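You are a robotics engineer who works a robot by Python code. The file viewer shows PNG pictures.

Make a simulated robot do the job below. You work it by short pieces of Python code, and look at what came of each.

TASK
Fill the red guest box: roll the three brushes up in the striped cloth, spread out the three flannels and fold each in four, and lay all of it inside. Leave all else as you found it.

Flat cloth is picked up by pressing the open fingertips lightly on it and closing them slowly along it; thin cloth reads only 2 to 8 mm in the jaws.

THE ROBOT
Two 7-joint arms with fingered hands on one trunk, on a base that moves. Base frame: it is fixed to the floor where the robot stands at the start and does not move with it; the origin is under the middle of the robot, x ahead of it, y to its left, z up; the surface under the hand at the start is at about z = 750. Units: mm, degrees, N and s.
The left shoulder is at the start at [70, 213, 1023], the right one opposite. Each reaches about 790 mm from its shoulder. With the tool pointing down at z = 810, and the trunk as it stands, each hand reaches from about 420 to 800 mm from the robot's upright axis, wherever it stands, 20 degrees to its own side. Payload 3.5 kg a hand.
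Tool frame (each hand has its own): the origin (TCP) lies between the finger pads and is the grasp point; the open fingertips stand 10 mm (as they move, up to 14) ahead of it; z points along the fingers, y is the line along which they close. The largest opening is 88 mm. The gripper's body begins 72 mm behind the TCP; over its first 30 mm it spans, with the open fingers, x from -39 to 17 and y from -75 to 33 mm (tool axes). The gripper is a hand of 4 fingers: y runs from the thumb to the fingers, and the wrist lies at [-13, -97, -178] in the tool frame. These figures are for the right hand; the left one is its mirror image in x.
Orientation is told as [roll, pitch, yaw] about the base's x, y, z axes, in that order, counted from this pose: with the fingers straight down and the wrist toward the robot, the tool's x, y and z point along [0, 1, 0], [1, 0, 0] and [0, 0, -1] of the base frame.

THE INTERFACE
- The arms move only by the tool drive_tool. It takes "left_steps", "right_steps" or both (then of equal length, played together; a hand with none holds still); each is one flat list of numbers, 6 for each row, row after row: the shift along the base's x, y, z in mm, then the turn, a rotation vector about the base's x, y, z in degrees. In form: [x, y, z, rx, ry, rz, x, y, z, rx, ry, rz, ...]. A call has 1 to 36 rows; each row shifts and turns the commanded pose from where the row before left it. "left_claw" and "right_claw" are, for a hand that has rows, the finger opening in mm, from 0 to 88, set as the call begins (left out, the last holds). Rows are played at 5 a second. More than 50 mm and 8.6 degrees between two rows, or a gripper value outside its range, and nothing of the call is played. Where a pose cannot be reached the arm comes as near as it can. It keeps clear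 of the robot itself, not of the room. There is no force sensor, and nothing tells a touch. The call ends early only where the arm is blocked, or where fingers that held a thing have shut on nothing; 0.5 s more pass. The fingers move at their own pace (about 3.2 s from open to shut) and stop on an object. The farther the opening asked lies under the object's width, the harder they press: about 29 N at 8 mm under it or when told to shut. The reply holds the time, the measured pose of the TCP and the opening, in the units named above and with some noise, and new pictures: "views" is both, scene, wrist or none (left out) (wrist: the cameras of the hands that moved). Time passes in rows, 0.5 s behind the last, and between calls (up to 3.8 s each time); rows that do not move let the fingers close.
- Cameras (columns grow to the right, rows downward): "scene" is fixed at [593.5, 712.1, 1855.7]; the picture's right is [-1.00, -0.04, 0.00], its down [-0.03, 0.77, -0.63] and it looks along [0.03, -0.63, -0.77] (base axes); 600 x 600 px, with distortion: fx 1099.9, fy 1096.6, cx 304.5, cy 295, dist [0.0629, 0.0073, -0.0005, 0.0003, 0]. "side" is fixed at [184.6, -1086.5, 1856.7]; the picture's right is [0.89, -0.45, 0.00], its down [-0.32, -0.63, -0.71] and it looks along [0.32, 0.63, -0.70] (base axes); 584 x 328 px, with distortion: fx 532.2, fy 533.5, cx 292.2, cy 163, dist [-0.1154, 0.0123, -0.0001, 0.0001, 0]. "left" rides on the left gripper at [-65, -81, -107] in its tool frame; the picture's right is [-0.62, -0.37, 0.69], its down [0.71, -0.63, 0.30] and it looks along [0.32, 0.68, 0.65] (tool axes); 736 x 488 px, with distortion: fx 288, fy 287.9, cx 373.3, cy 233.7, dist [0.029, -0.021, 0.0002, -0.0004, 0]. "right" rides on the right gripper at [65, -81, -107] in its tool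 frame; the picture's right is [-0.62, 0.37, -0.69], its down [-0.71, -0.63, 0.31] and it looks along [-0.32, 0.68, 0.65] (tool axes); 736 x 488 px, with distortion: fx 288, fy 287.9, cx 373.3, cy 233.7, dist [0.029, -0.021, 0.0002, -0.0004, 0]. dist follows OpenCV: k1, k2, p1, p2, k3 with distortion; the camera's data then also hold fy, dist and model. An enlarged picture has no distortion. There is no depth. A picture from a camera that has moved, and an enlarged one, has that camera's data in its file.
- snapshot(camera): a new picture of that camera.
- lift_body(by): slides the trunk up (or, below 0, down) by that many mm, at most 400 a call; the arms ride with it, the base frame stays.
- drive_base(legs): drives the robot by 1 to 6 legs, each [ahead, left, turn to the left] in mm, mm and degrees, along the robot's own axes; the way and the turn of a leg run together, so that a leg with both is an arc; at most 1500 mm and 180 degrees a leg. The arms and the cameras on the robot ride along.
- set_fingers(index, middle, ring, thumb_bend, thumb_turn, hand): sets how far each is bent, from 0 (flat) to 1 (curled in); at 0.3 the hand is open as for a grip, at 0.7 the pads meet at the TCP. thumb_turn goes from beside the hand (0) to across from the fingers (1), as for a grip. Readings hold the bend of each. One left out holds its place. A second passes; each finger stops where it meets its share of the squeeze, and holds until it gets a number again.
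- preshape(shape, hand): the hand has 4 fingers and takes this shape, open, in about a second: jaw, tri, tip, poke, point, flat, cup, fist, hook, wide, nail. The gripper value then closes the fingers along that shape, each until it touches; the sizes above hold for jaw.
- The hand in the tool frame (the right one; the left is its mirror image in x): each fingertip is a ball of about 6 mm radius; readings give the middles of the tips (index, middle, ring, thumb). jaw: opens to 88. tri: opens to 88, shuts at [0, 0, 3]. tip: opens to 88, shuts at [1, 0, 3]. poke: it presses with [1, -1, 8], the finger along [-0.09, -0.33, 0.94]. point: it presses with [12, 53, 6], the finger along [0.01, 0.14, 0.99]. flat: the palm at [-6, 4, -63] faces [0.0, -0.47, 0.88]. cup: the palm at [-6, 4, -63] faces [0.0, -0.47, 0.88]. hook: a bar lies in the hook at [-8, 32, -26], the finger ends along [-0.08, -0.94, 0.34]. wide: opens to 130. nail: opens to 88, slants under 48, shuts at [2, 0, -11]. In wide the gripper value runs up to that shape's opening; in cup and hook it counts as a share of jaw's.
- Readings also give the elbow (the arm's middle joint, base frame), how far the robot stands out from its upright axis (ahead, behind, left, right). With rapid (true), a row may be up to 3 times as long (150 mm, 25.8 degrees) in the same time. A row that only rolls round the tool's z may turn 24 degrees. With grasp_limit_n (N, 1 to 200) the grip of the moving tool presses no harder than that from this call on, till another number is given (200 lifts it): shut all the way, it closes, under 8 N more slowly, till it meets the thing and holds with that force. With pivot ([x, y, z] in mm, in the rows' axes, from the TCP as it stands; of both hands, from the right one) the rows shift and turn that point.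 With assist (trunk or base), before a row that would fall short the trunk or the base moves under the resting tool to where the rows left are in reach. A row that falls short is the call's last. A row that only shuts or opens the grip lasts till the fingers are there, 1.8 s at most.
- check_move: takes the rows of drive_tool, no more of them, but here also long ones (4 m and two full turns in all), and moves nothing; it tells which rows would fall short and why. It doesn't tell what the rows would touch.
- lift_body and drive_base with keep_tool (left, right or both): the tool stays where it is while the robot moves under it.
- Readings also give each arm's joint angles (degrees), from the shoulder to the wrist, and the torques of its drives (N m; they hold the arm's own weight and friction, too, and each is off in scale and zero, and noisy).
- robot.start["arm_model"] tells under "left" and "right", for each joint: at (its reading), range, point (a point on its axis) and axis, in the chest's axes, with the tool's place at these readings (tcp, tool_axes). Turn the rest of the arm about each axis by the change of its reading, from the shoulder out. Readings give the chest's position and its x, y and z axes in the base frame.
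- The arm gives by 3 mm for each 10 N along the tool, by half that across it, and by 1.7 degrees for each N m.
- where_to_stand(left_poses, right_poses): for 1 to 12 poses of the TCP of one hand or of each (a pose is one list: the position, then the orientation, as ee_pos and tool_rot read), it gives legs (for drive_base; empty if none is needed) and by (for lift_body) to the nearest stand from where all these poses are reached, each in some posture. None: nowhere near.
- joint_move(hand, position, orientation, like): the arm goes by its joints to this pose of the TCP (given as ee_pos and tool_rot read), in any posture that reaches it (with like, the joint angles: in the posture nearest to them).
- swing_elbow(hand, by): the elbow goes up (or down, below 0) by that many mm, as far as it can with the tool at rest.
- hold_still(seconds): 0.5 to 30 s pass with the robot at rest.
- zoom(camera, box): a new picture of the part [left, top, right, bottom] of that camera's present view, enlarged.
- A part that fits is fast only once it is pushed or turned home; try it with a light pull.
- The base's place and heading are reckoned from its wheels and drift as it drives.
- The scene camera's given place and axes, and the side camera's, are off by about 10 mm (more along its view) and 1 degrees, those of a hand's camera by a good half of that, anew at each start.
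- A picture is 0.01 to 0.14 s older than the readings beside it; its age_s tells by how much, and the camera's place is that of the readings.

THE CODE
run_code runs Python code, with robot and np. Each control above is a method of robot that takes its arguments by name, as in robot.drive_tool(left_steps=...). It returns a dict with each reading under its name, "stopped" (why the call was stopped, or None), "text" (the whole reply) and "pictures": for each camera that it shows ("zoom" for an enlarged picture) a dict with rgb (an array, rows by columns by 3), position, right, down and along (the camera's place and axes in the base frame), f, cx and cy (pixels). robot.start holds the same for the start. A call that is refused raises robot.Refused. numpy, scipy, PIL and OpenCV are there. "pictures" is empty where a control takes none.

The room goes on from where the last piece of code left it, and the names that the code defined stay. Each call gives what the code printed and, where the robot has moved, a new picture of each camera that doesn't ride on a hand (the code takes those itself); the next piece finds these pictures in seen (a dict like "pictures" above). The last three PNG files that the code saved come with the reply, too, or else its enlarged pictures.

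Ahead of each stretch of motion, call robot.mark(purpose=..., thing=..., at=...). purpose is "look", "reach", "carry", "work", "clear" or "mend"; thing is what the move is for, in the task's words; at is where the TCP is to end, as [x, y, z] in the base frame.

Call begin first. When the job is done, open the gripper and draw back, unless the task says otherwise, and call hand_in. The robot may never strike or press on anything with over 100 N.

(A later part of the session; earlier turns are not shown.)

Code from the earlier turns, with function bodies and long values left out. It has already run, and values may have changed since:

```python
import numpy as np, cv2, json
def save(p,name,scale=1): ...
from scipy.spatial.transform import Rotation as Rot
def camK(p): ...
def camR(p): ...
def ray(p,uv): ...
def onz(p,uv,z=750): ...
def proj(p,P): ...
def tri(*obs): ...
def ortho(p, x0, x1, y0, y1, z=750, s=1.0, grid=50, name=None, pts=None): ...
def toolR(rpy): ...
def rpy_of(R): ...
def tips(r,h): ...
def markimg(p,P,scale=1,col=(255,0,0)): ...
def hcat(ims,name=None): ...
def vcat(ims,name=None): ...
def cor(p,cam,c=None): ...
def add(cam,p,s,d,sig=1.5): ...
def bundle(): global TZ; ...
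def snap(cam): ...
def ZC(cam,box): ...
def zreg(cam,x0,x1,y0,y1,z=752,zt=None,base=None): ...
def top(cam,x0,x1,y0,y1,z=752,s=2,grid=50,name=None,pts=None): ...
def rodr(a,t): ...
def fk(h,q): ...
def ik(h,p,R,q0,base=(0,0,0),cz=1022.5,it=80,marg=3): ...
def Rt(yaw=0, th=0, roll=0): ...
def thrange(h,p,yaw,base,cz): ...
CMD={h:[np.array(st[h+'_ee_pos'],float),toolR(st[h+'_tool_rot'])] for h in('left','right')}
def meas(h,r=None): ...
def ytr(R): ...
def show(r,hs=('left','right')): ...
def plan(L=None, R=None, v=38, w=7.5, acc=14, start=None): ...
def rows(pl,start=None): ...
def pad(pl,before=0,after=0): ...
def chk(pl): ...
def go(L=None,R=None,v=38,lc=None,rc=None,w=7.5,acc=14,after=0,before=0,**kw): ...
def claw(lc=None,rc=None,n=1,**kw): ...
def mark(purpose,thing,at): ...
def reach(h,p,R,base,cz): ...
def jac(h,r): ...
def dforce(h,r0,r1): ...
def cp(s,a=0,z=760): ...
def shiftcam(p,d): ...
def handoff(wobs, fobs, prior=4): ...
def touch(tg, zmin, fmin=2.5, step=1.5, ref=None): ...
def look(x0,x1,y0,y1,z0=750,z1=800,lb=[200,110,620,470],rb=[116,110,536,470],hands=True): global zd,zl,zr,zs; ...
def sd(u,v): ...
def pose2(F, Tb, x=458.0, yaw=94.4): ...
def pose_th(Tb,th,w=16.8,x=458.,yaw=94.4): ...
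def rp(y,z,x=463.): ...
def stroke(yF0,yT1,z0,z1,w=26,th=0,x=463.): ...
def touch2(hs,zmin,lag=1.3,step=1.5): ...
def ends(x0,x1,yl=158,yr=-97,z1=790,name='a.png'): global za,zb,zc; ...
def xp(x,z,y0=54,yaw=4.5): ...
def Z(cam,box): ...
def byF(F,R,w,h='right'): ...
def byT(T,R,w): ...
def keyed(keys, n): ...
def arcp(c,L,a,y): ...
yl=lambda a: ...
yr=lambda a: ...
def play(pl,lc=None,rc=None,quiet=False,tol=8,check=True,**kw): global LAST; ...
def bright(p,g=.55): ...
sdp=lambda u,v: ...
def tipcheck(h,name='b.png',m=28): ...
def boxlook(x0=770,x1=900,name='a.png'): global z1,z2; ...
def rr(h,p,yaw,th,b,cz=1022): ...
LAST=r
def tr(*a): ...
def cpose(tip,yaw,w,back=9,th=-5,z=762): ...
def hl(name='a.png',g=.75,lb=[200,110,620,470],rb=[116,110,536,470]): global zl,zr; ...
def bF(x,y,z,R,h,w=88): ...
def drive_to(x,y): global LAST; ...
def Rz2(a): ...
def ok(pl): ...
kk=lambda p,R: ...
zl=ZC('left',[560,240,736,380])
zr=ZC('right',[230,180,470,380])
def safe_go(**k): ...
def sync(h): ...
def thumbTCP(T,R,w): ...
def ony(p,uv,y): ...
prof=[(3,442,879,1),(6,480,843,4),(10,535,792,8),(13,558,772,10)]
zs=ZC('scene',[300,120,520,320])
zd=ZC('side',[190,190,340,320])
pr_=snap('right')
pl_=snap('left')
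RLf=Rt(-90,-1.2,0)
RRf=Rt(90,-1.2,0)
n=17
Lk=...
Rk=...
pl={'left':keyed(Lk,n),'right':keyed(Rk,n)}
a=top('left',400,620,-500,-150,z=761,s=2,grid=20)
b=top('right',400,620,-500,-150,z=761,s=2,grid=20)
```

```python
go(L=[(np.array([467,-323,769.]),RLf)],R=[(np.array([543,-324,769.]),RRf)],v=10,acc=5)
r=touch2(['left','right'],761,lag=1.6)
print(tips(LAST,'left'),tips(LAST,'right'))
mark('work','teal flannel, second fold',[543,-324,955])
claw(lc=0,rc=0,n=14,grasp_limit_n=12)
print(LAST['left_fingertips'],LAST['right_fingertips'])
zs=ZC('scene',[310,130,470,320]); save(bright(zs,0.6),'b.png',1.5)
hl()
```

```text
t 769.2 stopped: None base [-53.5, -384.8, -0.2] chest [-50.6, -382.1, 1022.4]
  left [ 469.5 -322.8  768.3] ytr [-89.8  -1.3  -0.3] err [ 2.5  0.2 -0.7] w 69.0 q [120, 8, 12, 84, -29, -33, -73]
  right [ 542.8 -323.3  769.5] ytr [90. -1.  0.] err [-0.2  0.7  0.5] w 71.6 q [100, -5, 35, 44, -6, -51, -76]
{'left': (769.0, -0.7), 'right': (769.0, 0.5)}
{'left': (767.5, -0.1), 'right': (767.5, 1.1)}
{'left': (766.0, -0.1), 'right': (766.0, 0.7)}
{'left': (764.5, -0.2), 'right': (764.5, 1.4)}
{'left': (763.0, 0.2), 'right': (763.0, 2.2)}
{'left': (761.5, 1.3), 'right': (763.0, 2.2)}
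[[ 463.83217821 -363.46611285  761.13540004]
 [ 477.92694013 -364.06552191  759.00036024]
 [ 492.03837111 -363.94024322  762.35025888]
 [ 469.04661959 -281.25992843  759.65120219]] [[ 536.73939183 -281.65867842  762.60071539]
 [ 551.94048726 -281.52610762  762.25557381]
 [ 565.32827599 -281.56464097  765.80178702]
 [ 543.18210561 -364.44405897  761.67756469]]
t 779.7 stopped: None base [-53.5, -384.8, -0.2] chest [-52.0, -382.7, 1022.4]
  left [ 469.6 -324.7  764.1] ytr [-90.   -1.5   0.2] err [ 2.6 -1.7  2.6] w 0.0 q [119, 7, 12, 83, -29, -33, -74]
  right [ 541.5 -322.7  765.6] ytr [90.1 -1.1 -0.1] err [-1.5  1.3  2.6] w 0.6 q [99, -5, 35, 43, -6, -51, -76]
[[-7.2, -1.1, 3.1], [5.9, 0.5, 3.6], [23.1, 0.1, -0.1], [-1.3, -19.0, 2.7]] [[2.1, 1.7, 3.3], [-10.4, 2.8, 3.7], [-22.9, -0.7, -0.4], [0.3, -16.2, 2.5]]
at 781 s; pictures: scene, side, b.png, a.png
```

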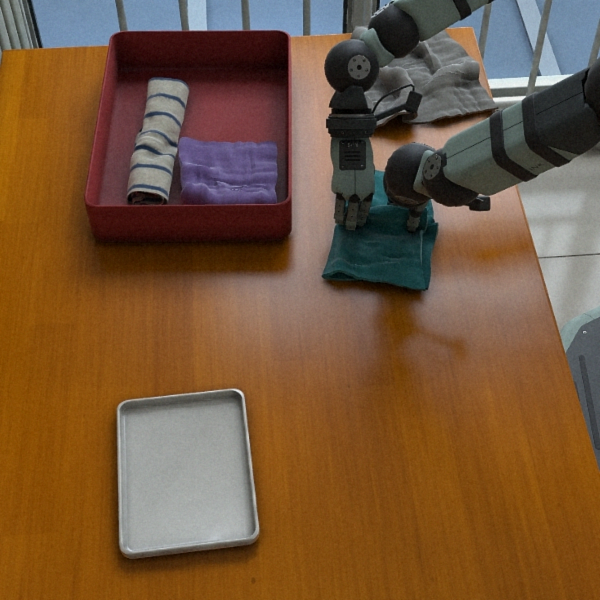

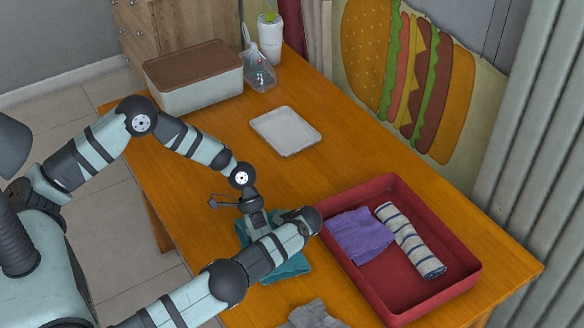

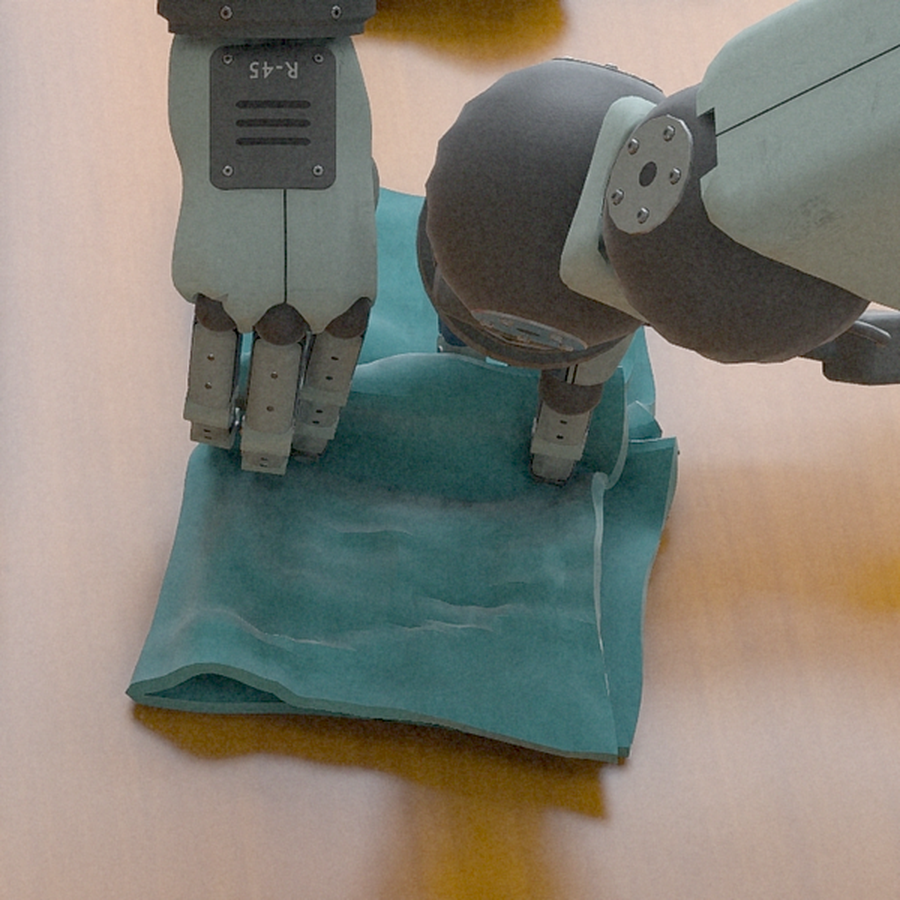

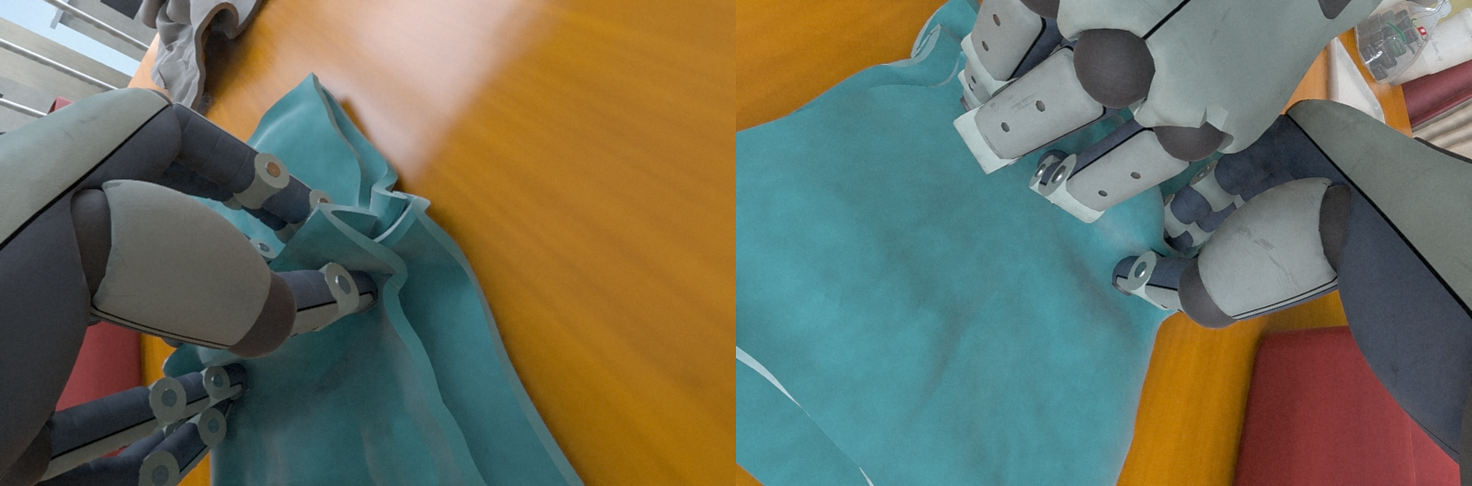

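```python
go(L=[(np.array([467,-323,800.]),RLf),(np.array([467,-323.5,952.]),RLf)],R=[(np.array([543,-324,801.]),RRf),(np.array([543,-324,952.]),RRf)],v=20,acc=5,after=2,grasp_limit_n=14)
print(LAST['left_fingertips'],LAST['right_fingertips'])
zs=ZC('scene',[310,60,490,260]); save(bright(zs,0.6),'b.png',1.5)
zd=ZC('side',[220,170,320,290]); save(bright(zd,0.7),'c.png',1.8)
hl()
```

```text
t 788.7 stopped: None base [-53.5, -384.8, -0.2] chest [-50.5, -382.1, 1022.3]
  left [ 469.2 -324.1  951.2] ytr [-90.1  -1.6  -0.2] err [ 2.2 -0.6 -0.8] w 0.0 q [139, 12, 18, 82, -30, -52, -59]
  right [ 543.4 -322.4  952.2] ytr [89.8 -1.1  0. ] err [0.4 1.6 0.2] w 0.0 q [117, -4, 41, 40, -4, -68, -66]
[[-4.6, -1.0, 3.3], [10.4, 1.1, 5.7], [23.1, 0.1, -0.1], [0.6, -18.4, 3.7]] [[6.7, 2.3, 2.4], [-9.9, 1.7, 4.9], [-22.9, -0.7, -0.4], [2.5, -16.0, 3.7]]
at 791 s; pictures: scene, side, b.png, c.png, a.png
```

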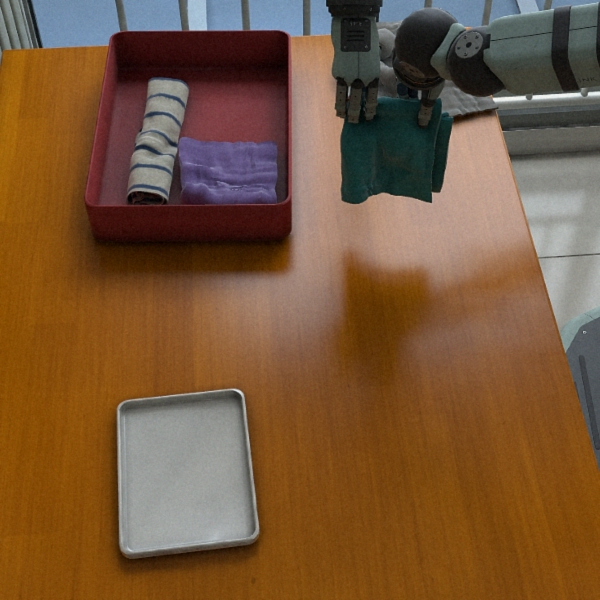

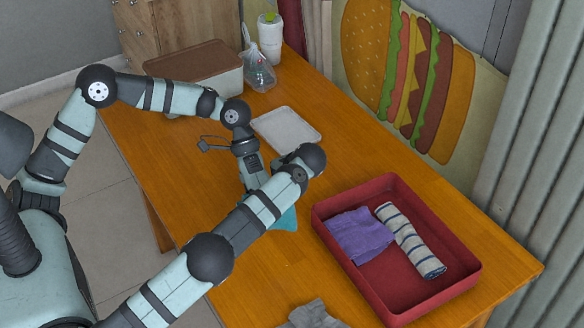

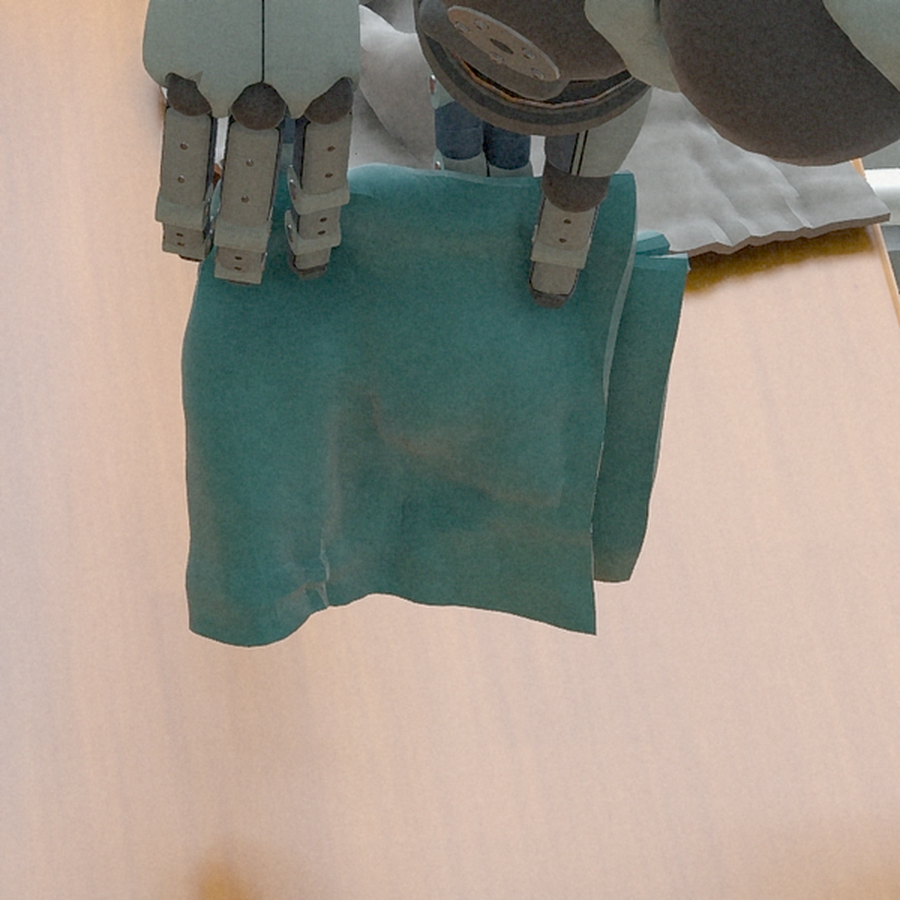

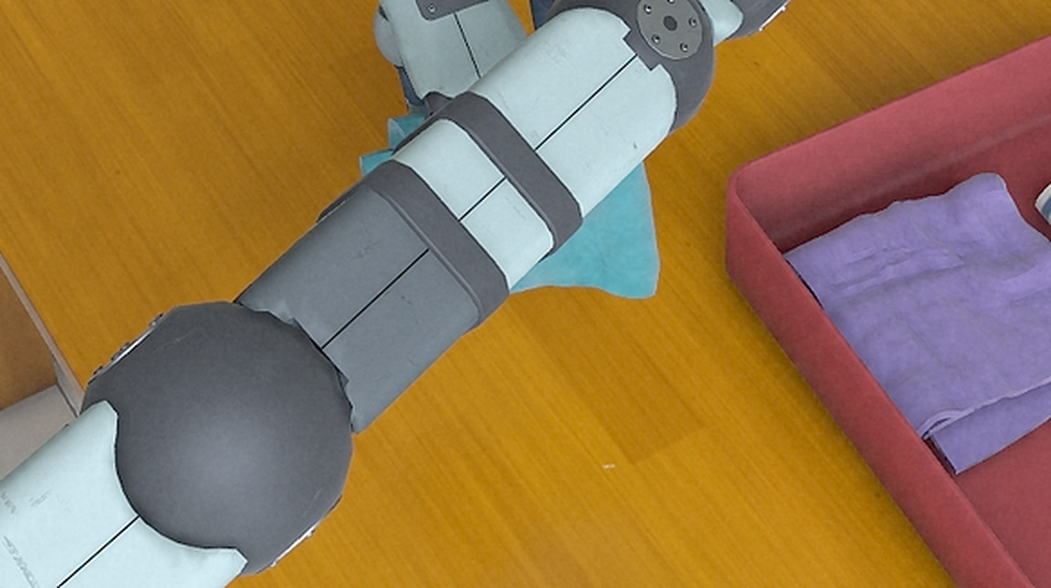

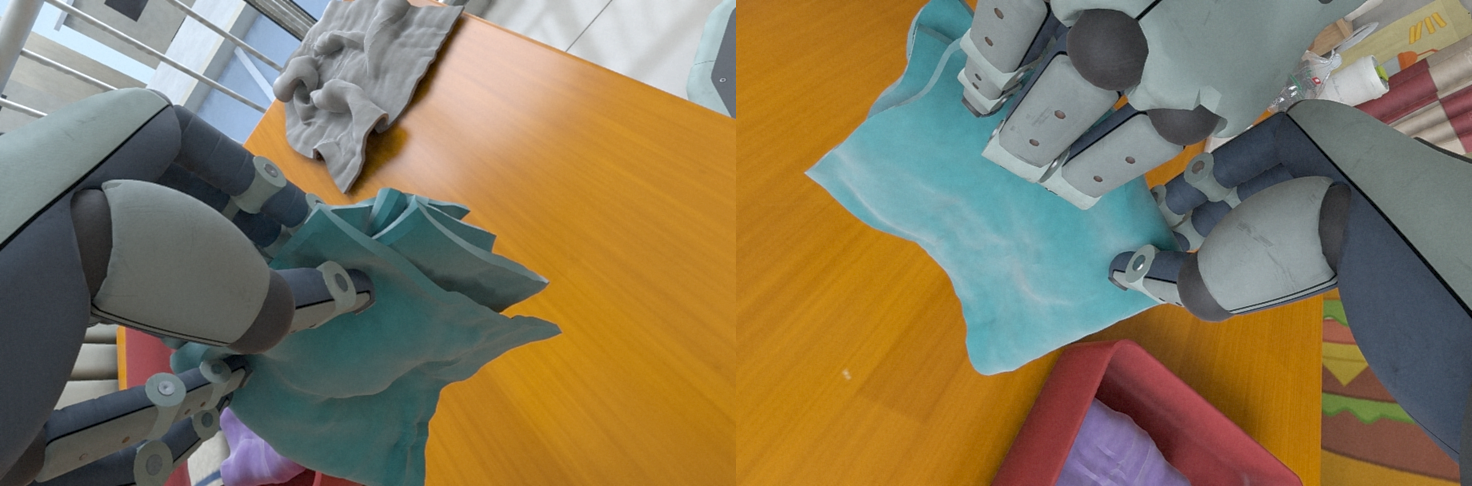

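```python
print('outer left',tr((zs,(596/1.5,634/1.5)),(zl,(561,330))))
print('inner left',tr((zs,(630/1.5,581/1.5)),(zl,(549,282))))
print('outer right',tr((zl,(469,209)),(zr,(70,172))), tr((zl,(495,237)),(zr,(70,172))))
print('spine right',tr((zd,(650/1.8,297/1.8)),(zr,(985-736,372))))
for by in (-450,-480,-500,-520):
    print(by,[rr('left',(682,y,z),-90,-1.2,(124,by,0)) for y,z in [(-625,950),(-625,900),(-500,785)]],[rr('right',(758,y,z),90,-1.2,(124,by,0)) for y,z in [(-625,950),(-625,900),(-500,785),(-480,900)]])
```

```text
outer left (array([ 447.3, -280.6,  842.6]), [0.4, 0.4])
inner left (array([ 436.8, -297.4,  846.9]), [0.8, 0.8])
outer right (array([ 438.3, -348. ,  851.2]), [2.1, 2.1]) (array([ 437.8, -339.3,  828. ]), [6.6, 6.6])
spine right (array([ 554.9, -368.6,  838.5]), [1.6, 1.6])
-450 [1.0, 0.2, 0.0] [0.3, 0.0, 0.3, 0.0]
-480 [0.0, 0.2, 0.2] [0.1, 0.2, 0.1, 0.2]
-500 [0.1, 0.0, 0.1] [0.2, 0.1, 0.3, 2.0]
-520 [0.3, 0.2, 0.1] [0.2, 0.1, 2.5, 7.2]
at 791 s; pictures: none, as the robot has not moved
```

```python
a=top('scene',610,920,-690,-270,z=765,s=1.7,grid=20); b=top('side',610,920,-690,-270,z=765,s=1.7,grid=20)
hcat([a,b],'a.png')
a=top('scene',610,920,-690,-270,z=816,s=1.7,grid=20); b=top('side',610,920,-690,-270,z=816,s=1.7,grid=20)
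hcat([a,b],'b.png')
```

```text
at 791 s; pictures: a.png, b.png
```

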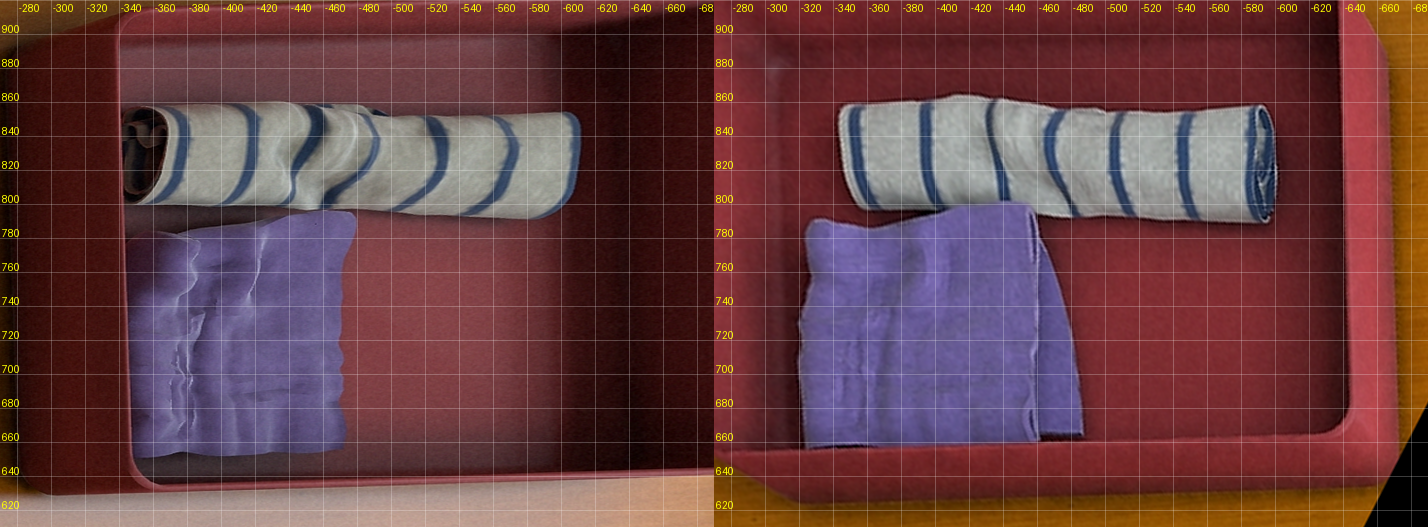

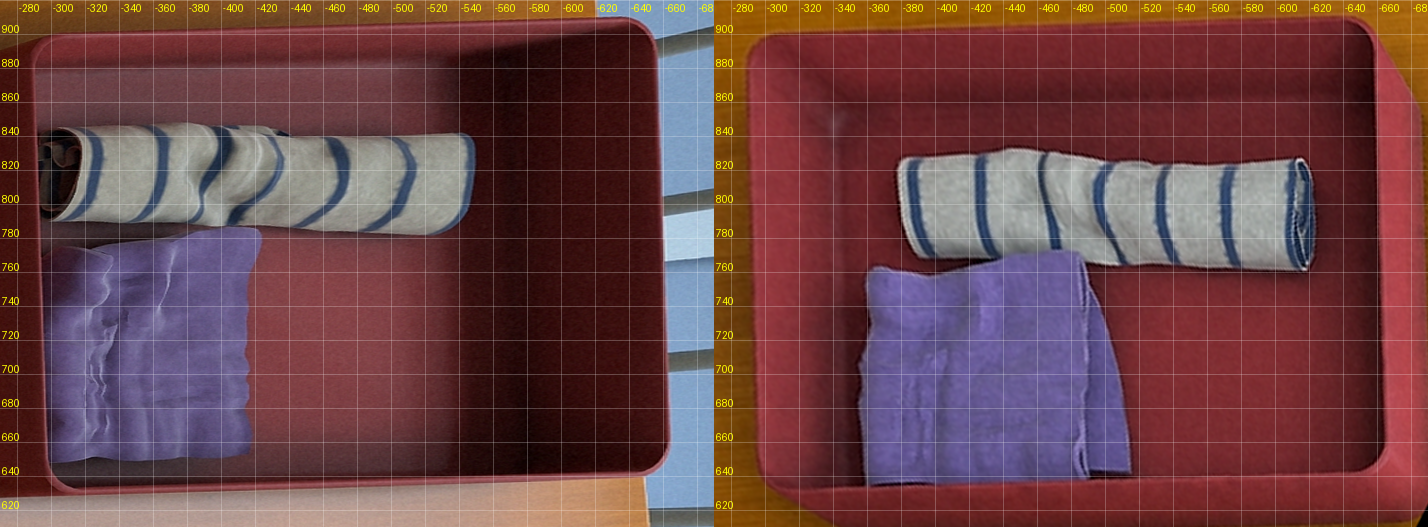

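```python
mark('carry','teal flannel, into the red box',[756,-490,788])
drive_to(124,-480)
print(CMD['left'][0],CMD['right'][0])
from scipy.spatial.transform import Rotation as Rot
def tilt(R,phi): return Rot.from_rotvec([np.radians(-phi),0,0]).as_matrix()@R
print(tilt(RLf,12)[:,2],tilt(RRf,12)[:,2])
def boxpath(prof,xl,xr,n):
    Lk=[(0,CMD['left'][0],CMD['left'][1])]+[(k,np.array([xl+dx,y,z]),tilt(RLf,p)) for k,dx,y,z,p in prof]
    Rk=[(0,CMD['right'][0],CMD['right'][1])]+[(k,np.array([xr+dx,y-0.5,z]),tilt(RRf,p)) for k,dx,y,z,p in prof]
    return {'left':keyed(Lk,n),'right':keyed(Rk,n)}
prof=[(5,-8,-530,946,4),(9,0,-585,925,10),(13,0,-606,884,14)]
pl=boxpath(prof,680,756,13); print(ok(pl))
```

```text
Traceback (most recent call last):
  File "code281", line 2, in <module>
    drive_to(124,-480)
    ~~~~~~~~^^^^^^^^^^
  File "code176", line 5, in drive_to
    r=robot.drive_base(legs=[leg]); LAST=r; LOG.append({k:v for k,v in r.items() if k!='pictures'}); sync(); show(r,['left','right']); return r
                                                                                                     ~~~~^^
TypeError: sync() missing 1 required positional argument: 'h'
at 794 s; pictures: scene, side
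```

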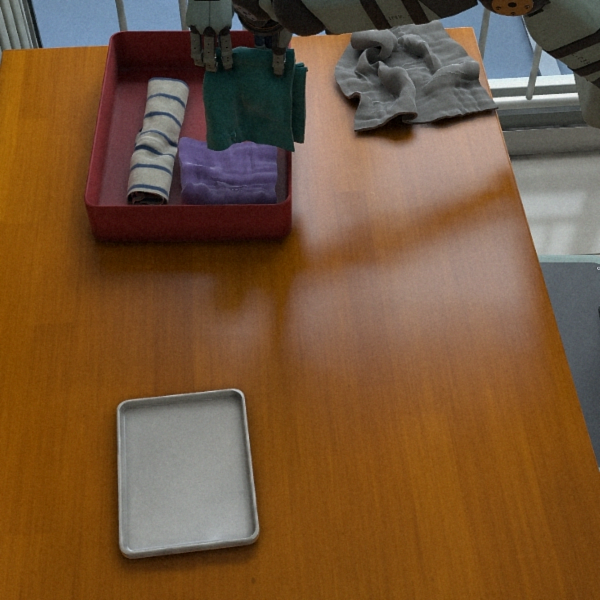

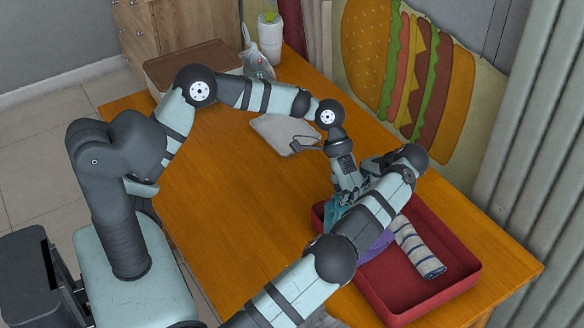

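```python
def sync(h=None):
    for hh in (['left','right'] if h is None else [h]):
        p=np.array(LAST[hh+'_ee_pos'],float); ro,pi,ya=LAST[hh+'_tool_rot']
        CMD[hh]=[p,Rt(ya,pi,ro)]
print(LAST['stopped'],LAST['robot x, y, heading'],LAST['left_ee_pos'],LAST['left_tool_rot'],LAST['right_ee_pos'],LAST['right_tool_rot'])
sync()
from scipy.spatial.transform import Rotation as Rot
def tilt(R,phi): return Rot.from_rotvec([np.radians(-phi),0,0]).as_matrix()@R
print(tilt(RLf,12)[:,2],tilt(RRf,12)[:,2])
def boxpath(prof,xl,xr,n):
    Lk=[(0,CMD['left'][0],CMD['left'][1])]+[(k,np.array([xl+dx,y,z]),tilt(RLf,p)) for k,dx,y,z,p in prof]
    Rk=[(0,CMD['right'][0],CMD['right'][1])]+[(k,np.array([xr+dx,y+1.0,z]),tilt(RRf,p)) for k,dx,y,z,p in prof]
    return {'left':keyed(Lk,n),'right':keyed(Rk,n)}
prof=[(5,-8,-530,946,4),(9,0,-585,925,10),(13,0,-604,884,14)]
pl=boxpath(prof,682,756.5,13); print(ok(pl))
```

```text
None [123.7, -476.8, -0.1] [644.9, -418.3, 951.1] [-0.1, -1.2, -90.2] [719.3, -417.3, 952.4] [-0.1, -1.1, 89.7]
[ 2.32507567e-18 -2.28350870e-01 -9.73578903e-01] [ 2.32507567e-18 -1.87381315e-01 -9.82287251e-01]
(True, 'every row is in reach')
at 796 s; pictures: scene, side
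```

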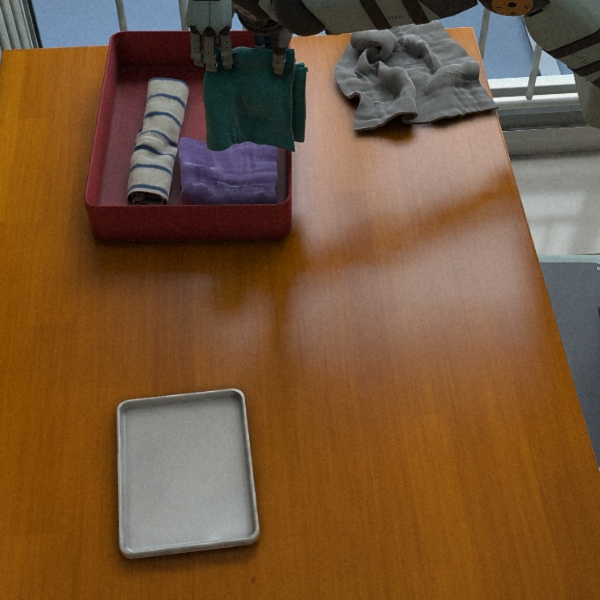

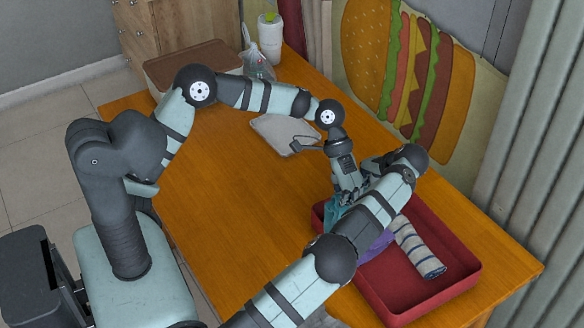

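```python
ps=snap('scene')
print('near edge',ony(ps,(306,66),-410),ony(ps,(304,141),-392),' far edge',ony(ps,(204,90),-405),ony(ps,(208,146),-378))
e=ony(ps,(306,66),-410)[0]; print(e-644.9)
```

```text
near edge [ 611.42811184 -410.          952.44417513] [ 613.66813001 -392.          840.73177838]  far edge [ 743.60209007 -405.          915.16777478] [ 741.45520152 -378.          842.13160081]
-33.471888158657976
at 796 s; pictures: none, as the robot has not moved
```

```python
pl=boxpath(prof,684,758.5,13); play(pl)
zd=ZC('side',[340,200,470,310]); save(bright(zd,0.7),'c.png',1.8)
zs=ZC('scene',[140,0,310,160]); save(bright(zs,0.55),'b.png',1.5)
pr_=snap('right'); pl_=snap('left')
hcat([bright(pl_,0.7),bright(pr_,0.7)],'a.png')
```

```text
t 799.8 stopped: None base [123.7, -476.8, -0.1] chest [126.2, -477.5, 1022.6]
  left [ 684.5 -604.2  884.3] ytr [-90.1 -15.   -0.2] err [ 0.5 -0.2  0.3] w 0.0 q [114, -4, 34, 56, -28, -42, -53]
  right [ 759.  -603.8  884.5] ytr [90.1 12.7 -0.1] err [ 0.5 -0.8  0.5] w 0.0 q [111, 4, 22, 34, -11, -77, -76]
at 801 s; pictures: scene, side, c.png, b.png, a.png
```

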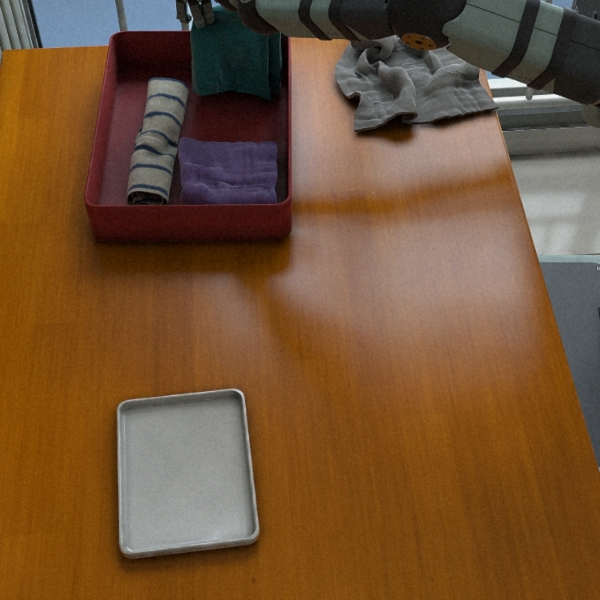

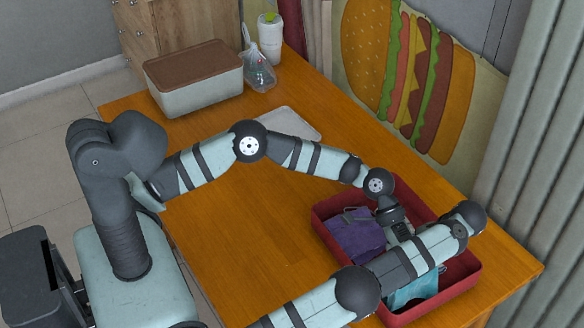

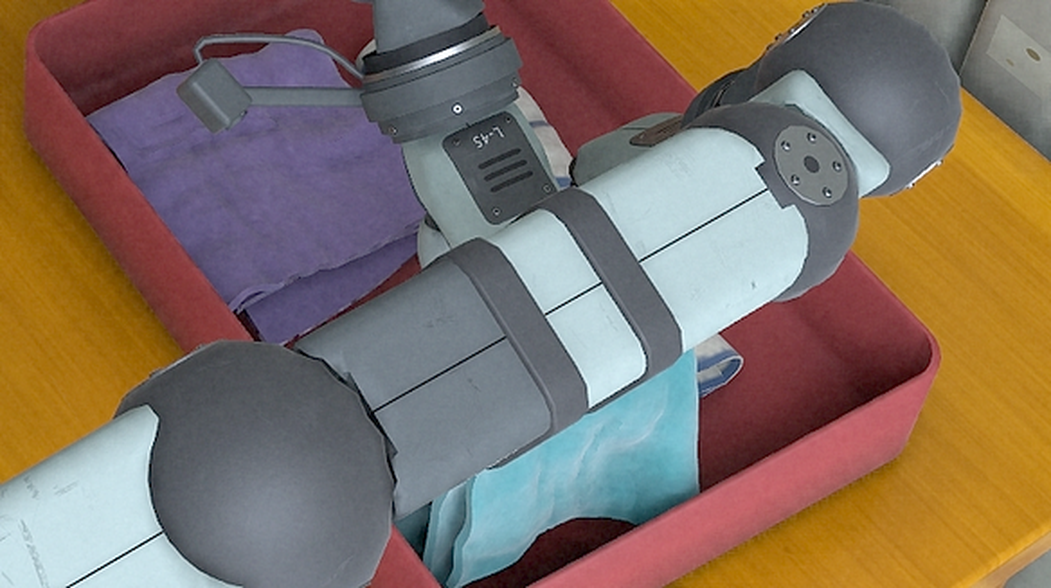

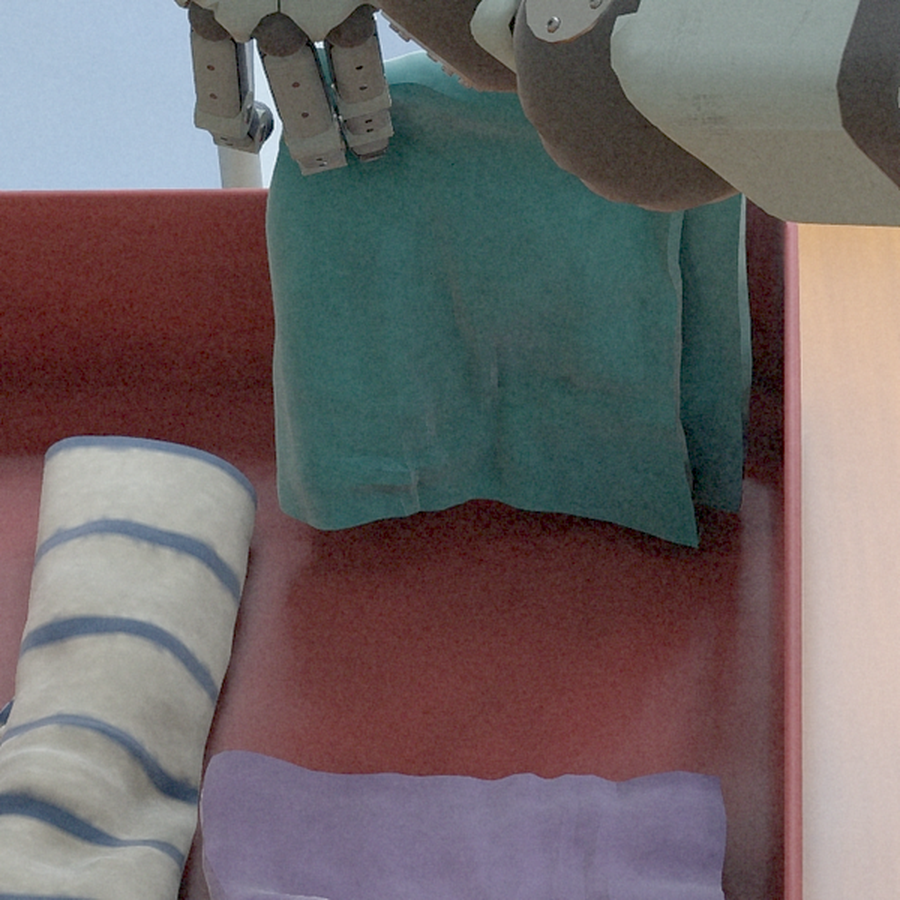

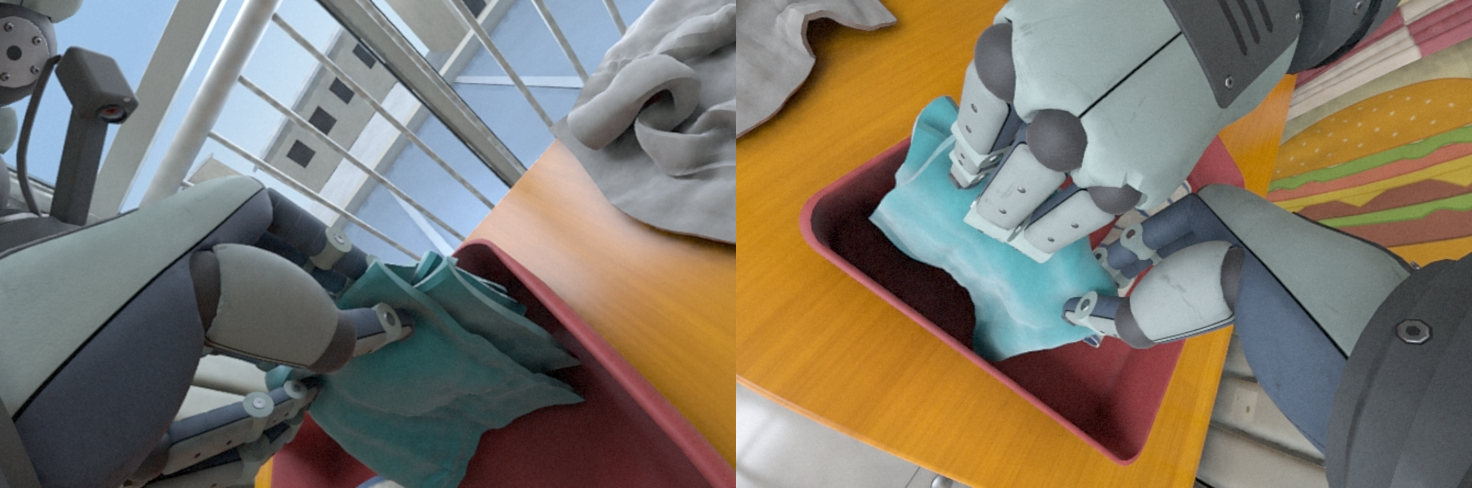

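```python
print(tr((zs,(697/1.5,546/1.5)),(pl_,(584,400))), tr((zs,(741/1.5,511/1.5)),(pl_,(581,365))))
print(ony(zs,(325/1.5,528/1.5),-585),ony(zs,(470/1.5,498/1.5),-595))
prof2=[(2,0,-622,873,14),(3,0,-620,866,14),(5,0,-592,858,15),(8,0,-545,836,16),(11,0,-505,799,16),(13,0,-492,786,16)]
pl=boxpath(prof2,684,758.5,13); print(ok(pl))
```

```text
(array([ 665.1, -561.8,  769. ]), [0.3, 0.3]) (array([ 653.6, -574.4,  771.4]), [0.3, 0.3])
[ 773.08490621 -585.          754.12488921] [ 732.03823045 -595.          757.44062186]
(False, 'right hand would fall short: row 11, 13 (row 11: the arm is stretched; short by 8.0 mm and 0.0 degrees; no clear posture reaches the last pose from here; it doe')
at 801 s; pictures: scene, side
```

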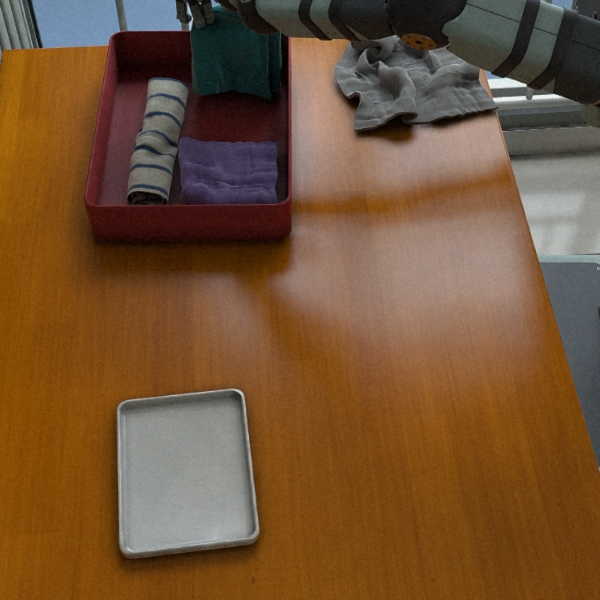

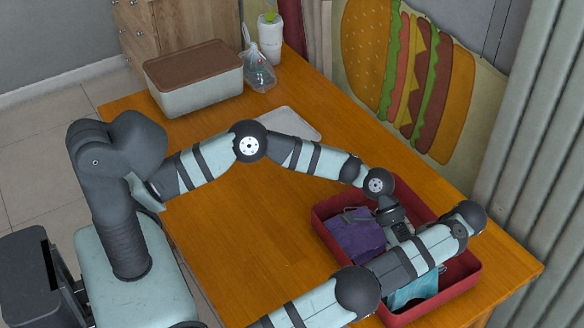

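```python
for ph in (8,5,2,0):
    prof2=[(2,0,-628,876,14),(4,0,-629,865,14),(6,0,-598,857,12),(9,0,-548,836,(12+ph)/2),(12,0,-506,800,ph),(14,0,-491,786,ph)]
    pl=boxpath(prof2,684,758.5,14); o=ok(pl); print(ph,o)
    if o[0]: break
play(pl)
zd=ZC('side',[340,200,470,310]); save(bright(zd,0.7),'c.png',1.8)
zs=ZC('scene',[140,20,310,200]); save(bright(zs,0.55),'b.png',1.5)
pr_=snap('right'); pl_=snap('left')
hcat([bright(pl_,0.7),bright(pr_,0.7)],'a.png')
```

```text
8 (True, 'every row is in reach')
t 804.9 stopped: None base [123.7, -476.8, -0.1] chest [126.1, -476.8, 1023.5]
  left [ 684.2 -491.2  786.6] ytr [-90.   -9.4   0. ] err [ 0.2 -0.2  0.6] w 0.0 q [110, 4, 20, 66, -33, -37, -64]
  right [ 759.2 -490.2  786. ] ytr [90.2  6.8 -0.1] err [ 0.7 -0.2  0. ] w 0.0 q [92, -8, 29, 15, -2, -72, -80]
at 805 s; pictures: scene, side, c.png, b.png, a.png
```

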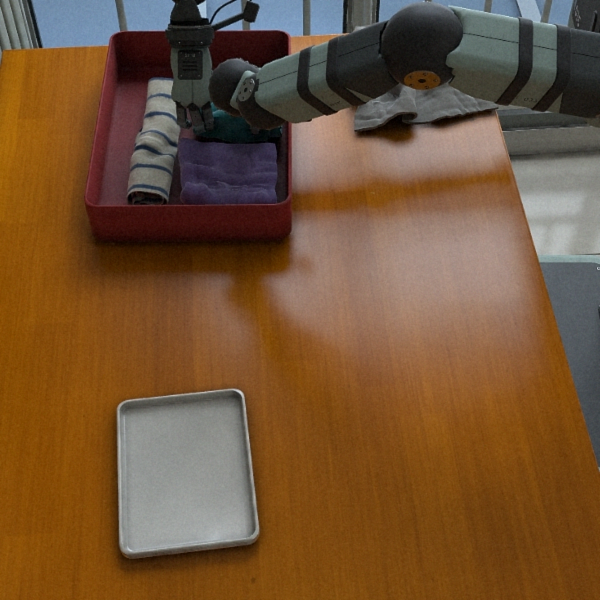

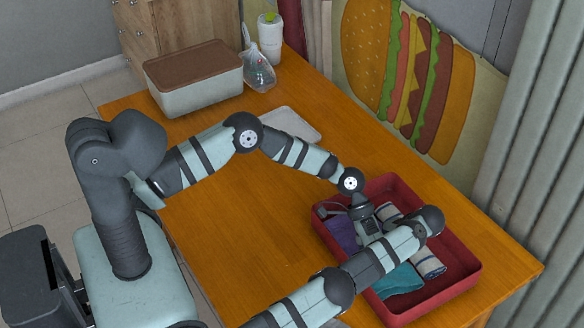

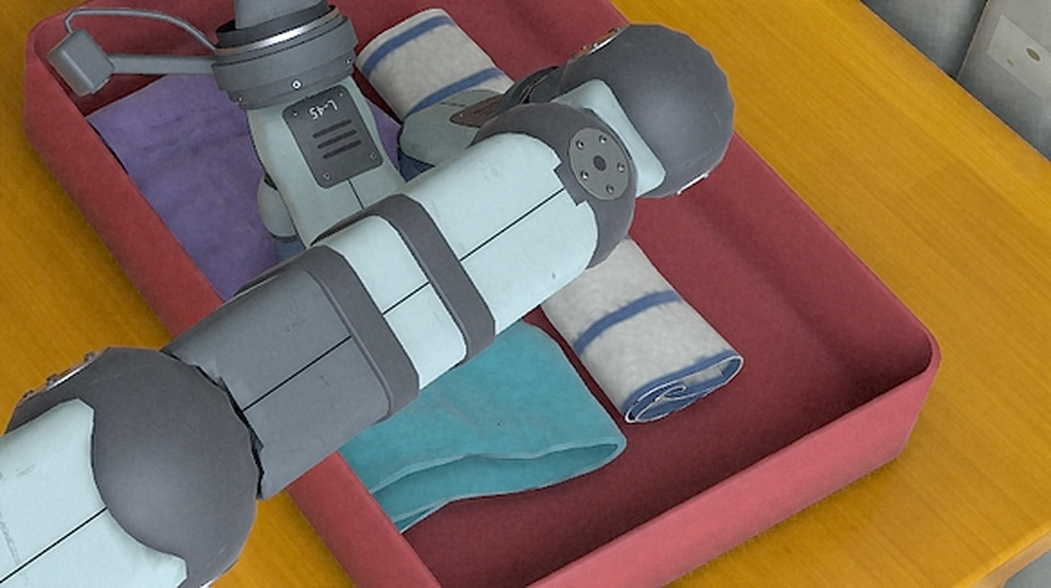

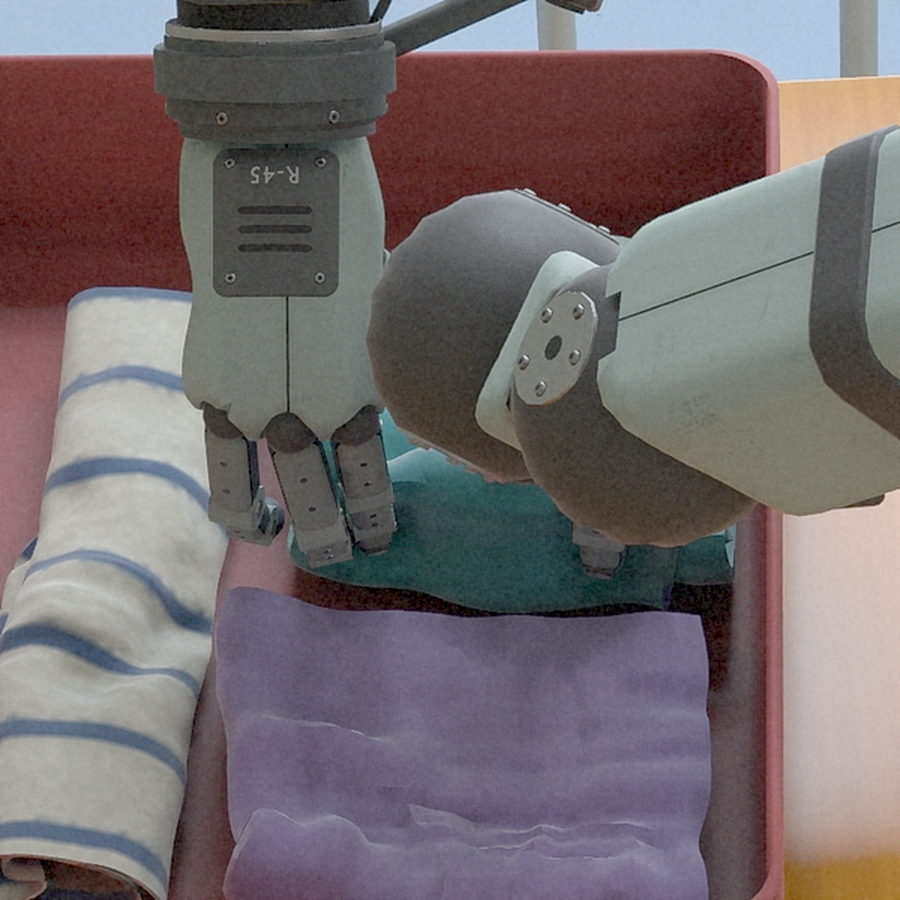

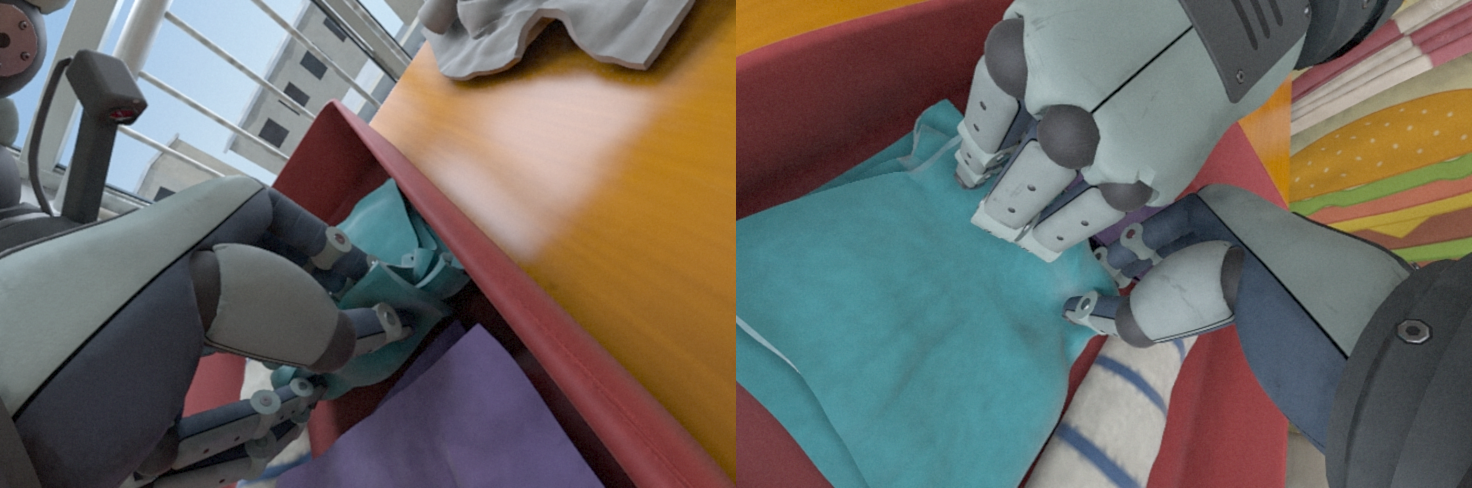

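```python
mark('clear','teal flannel',[758,-490,880])
prof3=[(3,0,-489,789,7),(7,0,-490,803,5),(10,0,-492,835,3),(13,0,-494,880,0)]
pl=boxpath(prof3,684,757,13); print(ok(pl))
play(pl,lc=54,rc=58,grasp_limit_n=200)
zd=ZC('side',[340,200,470,310]); save(bright(zd,0.7),'c.png',1.8)
zs=ZC('scene',[140,20,310,200]); save(bright(zs,0.55),'b.png',1.5)
pr_=snap('right'); pl_=snap('left')
hcat([bright(pl_,0.7),bright(pr_,0.7)],'a.png')
```

```text
(True, 'every row is in reach')
t 808.2 stopped: None base [123.7, -476.8, -0.1] chest [126.4, -477.0, 1021.6]
  left [ 684.9 -494.9  879.7] ytr [-90.1  -1.1   0. ] err [ 0.9 -0.9 -0.3] w 54.2 q [123, 1, 21, 66, -29, -48, -56]
  right [ 757.3 -493.7  879.8] ytr [90.1 -1.   0.3] err [ 0.3 -0.7 -0.2] w 56.3 q [105, 0, 39, 30, -1, -72, -79]
at 808 s; pictures: scene, side, c.png, b.png, a.png
```

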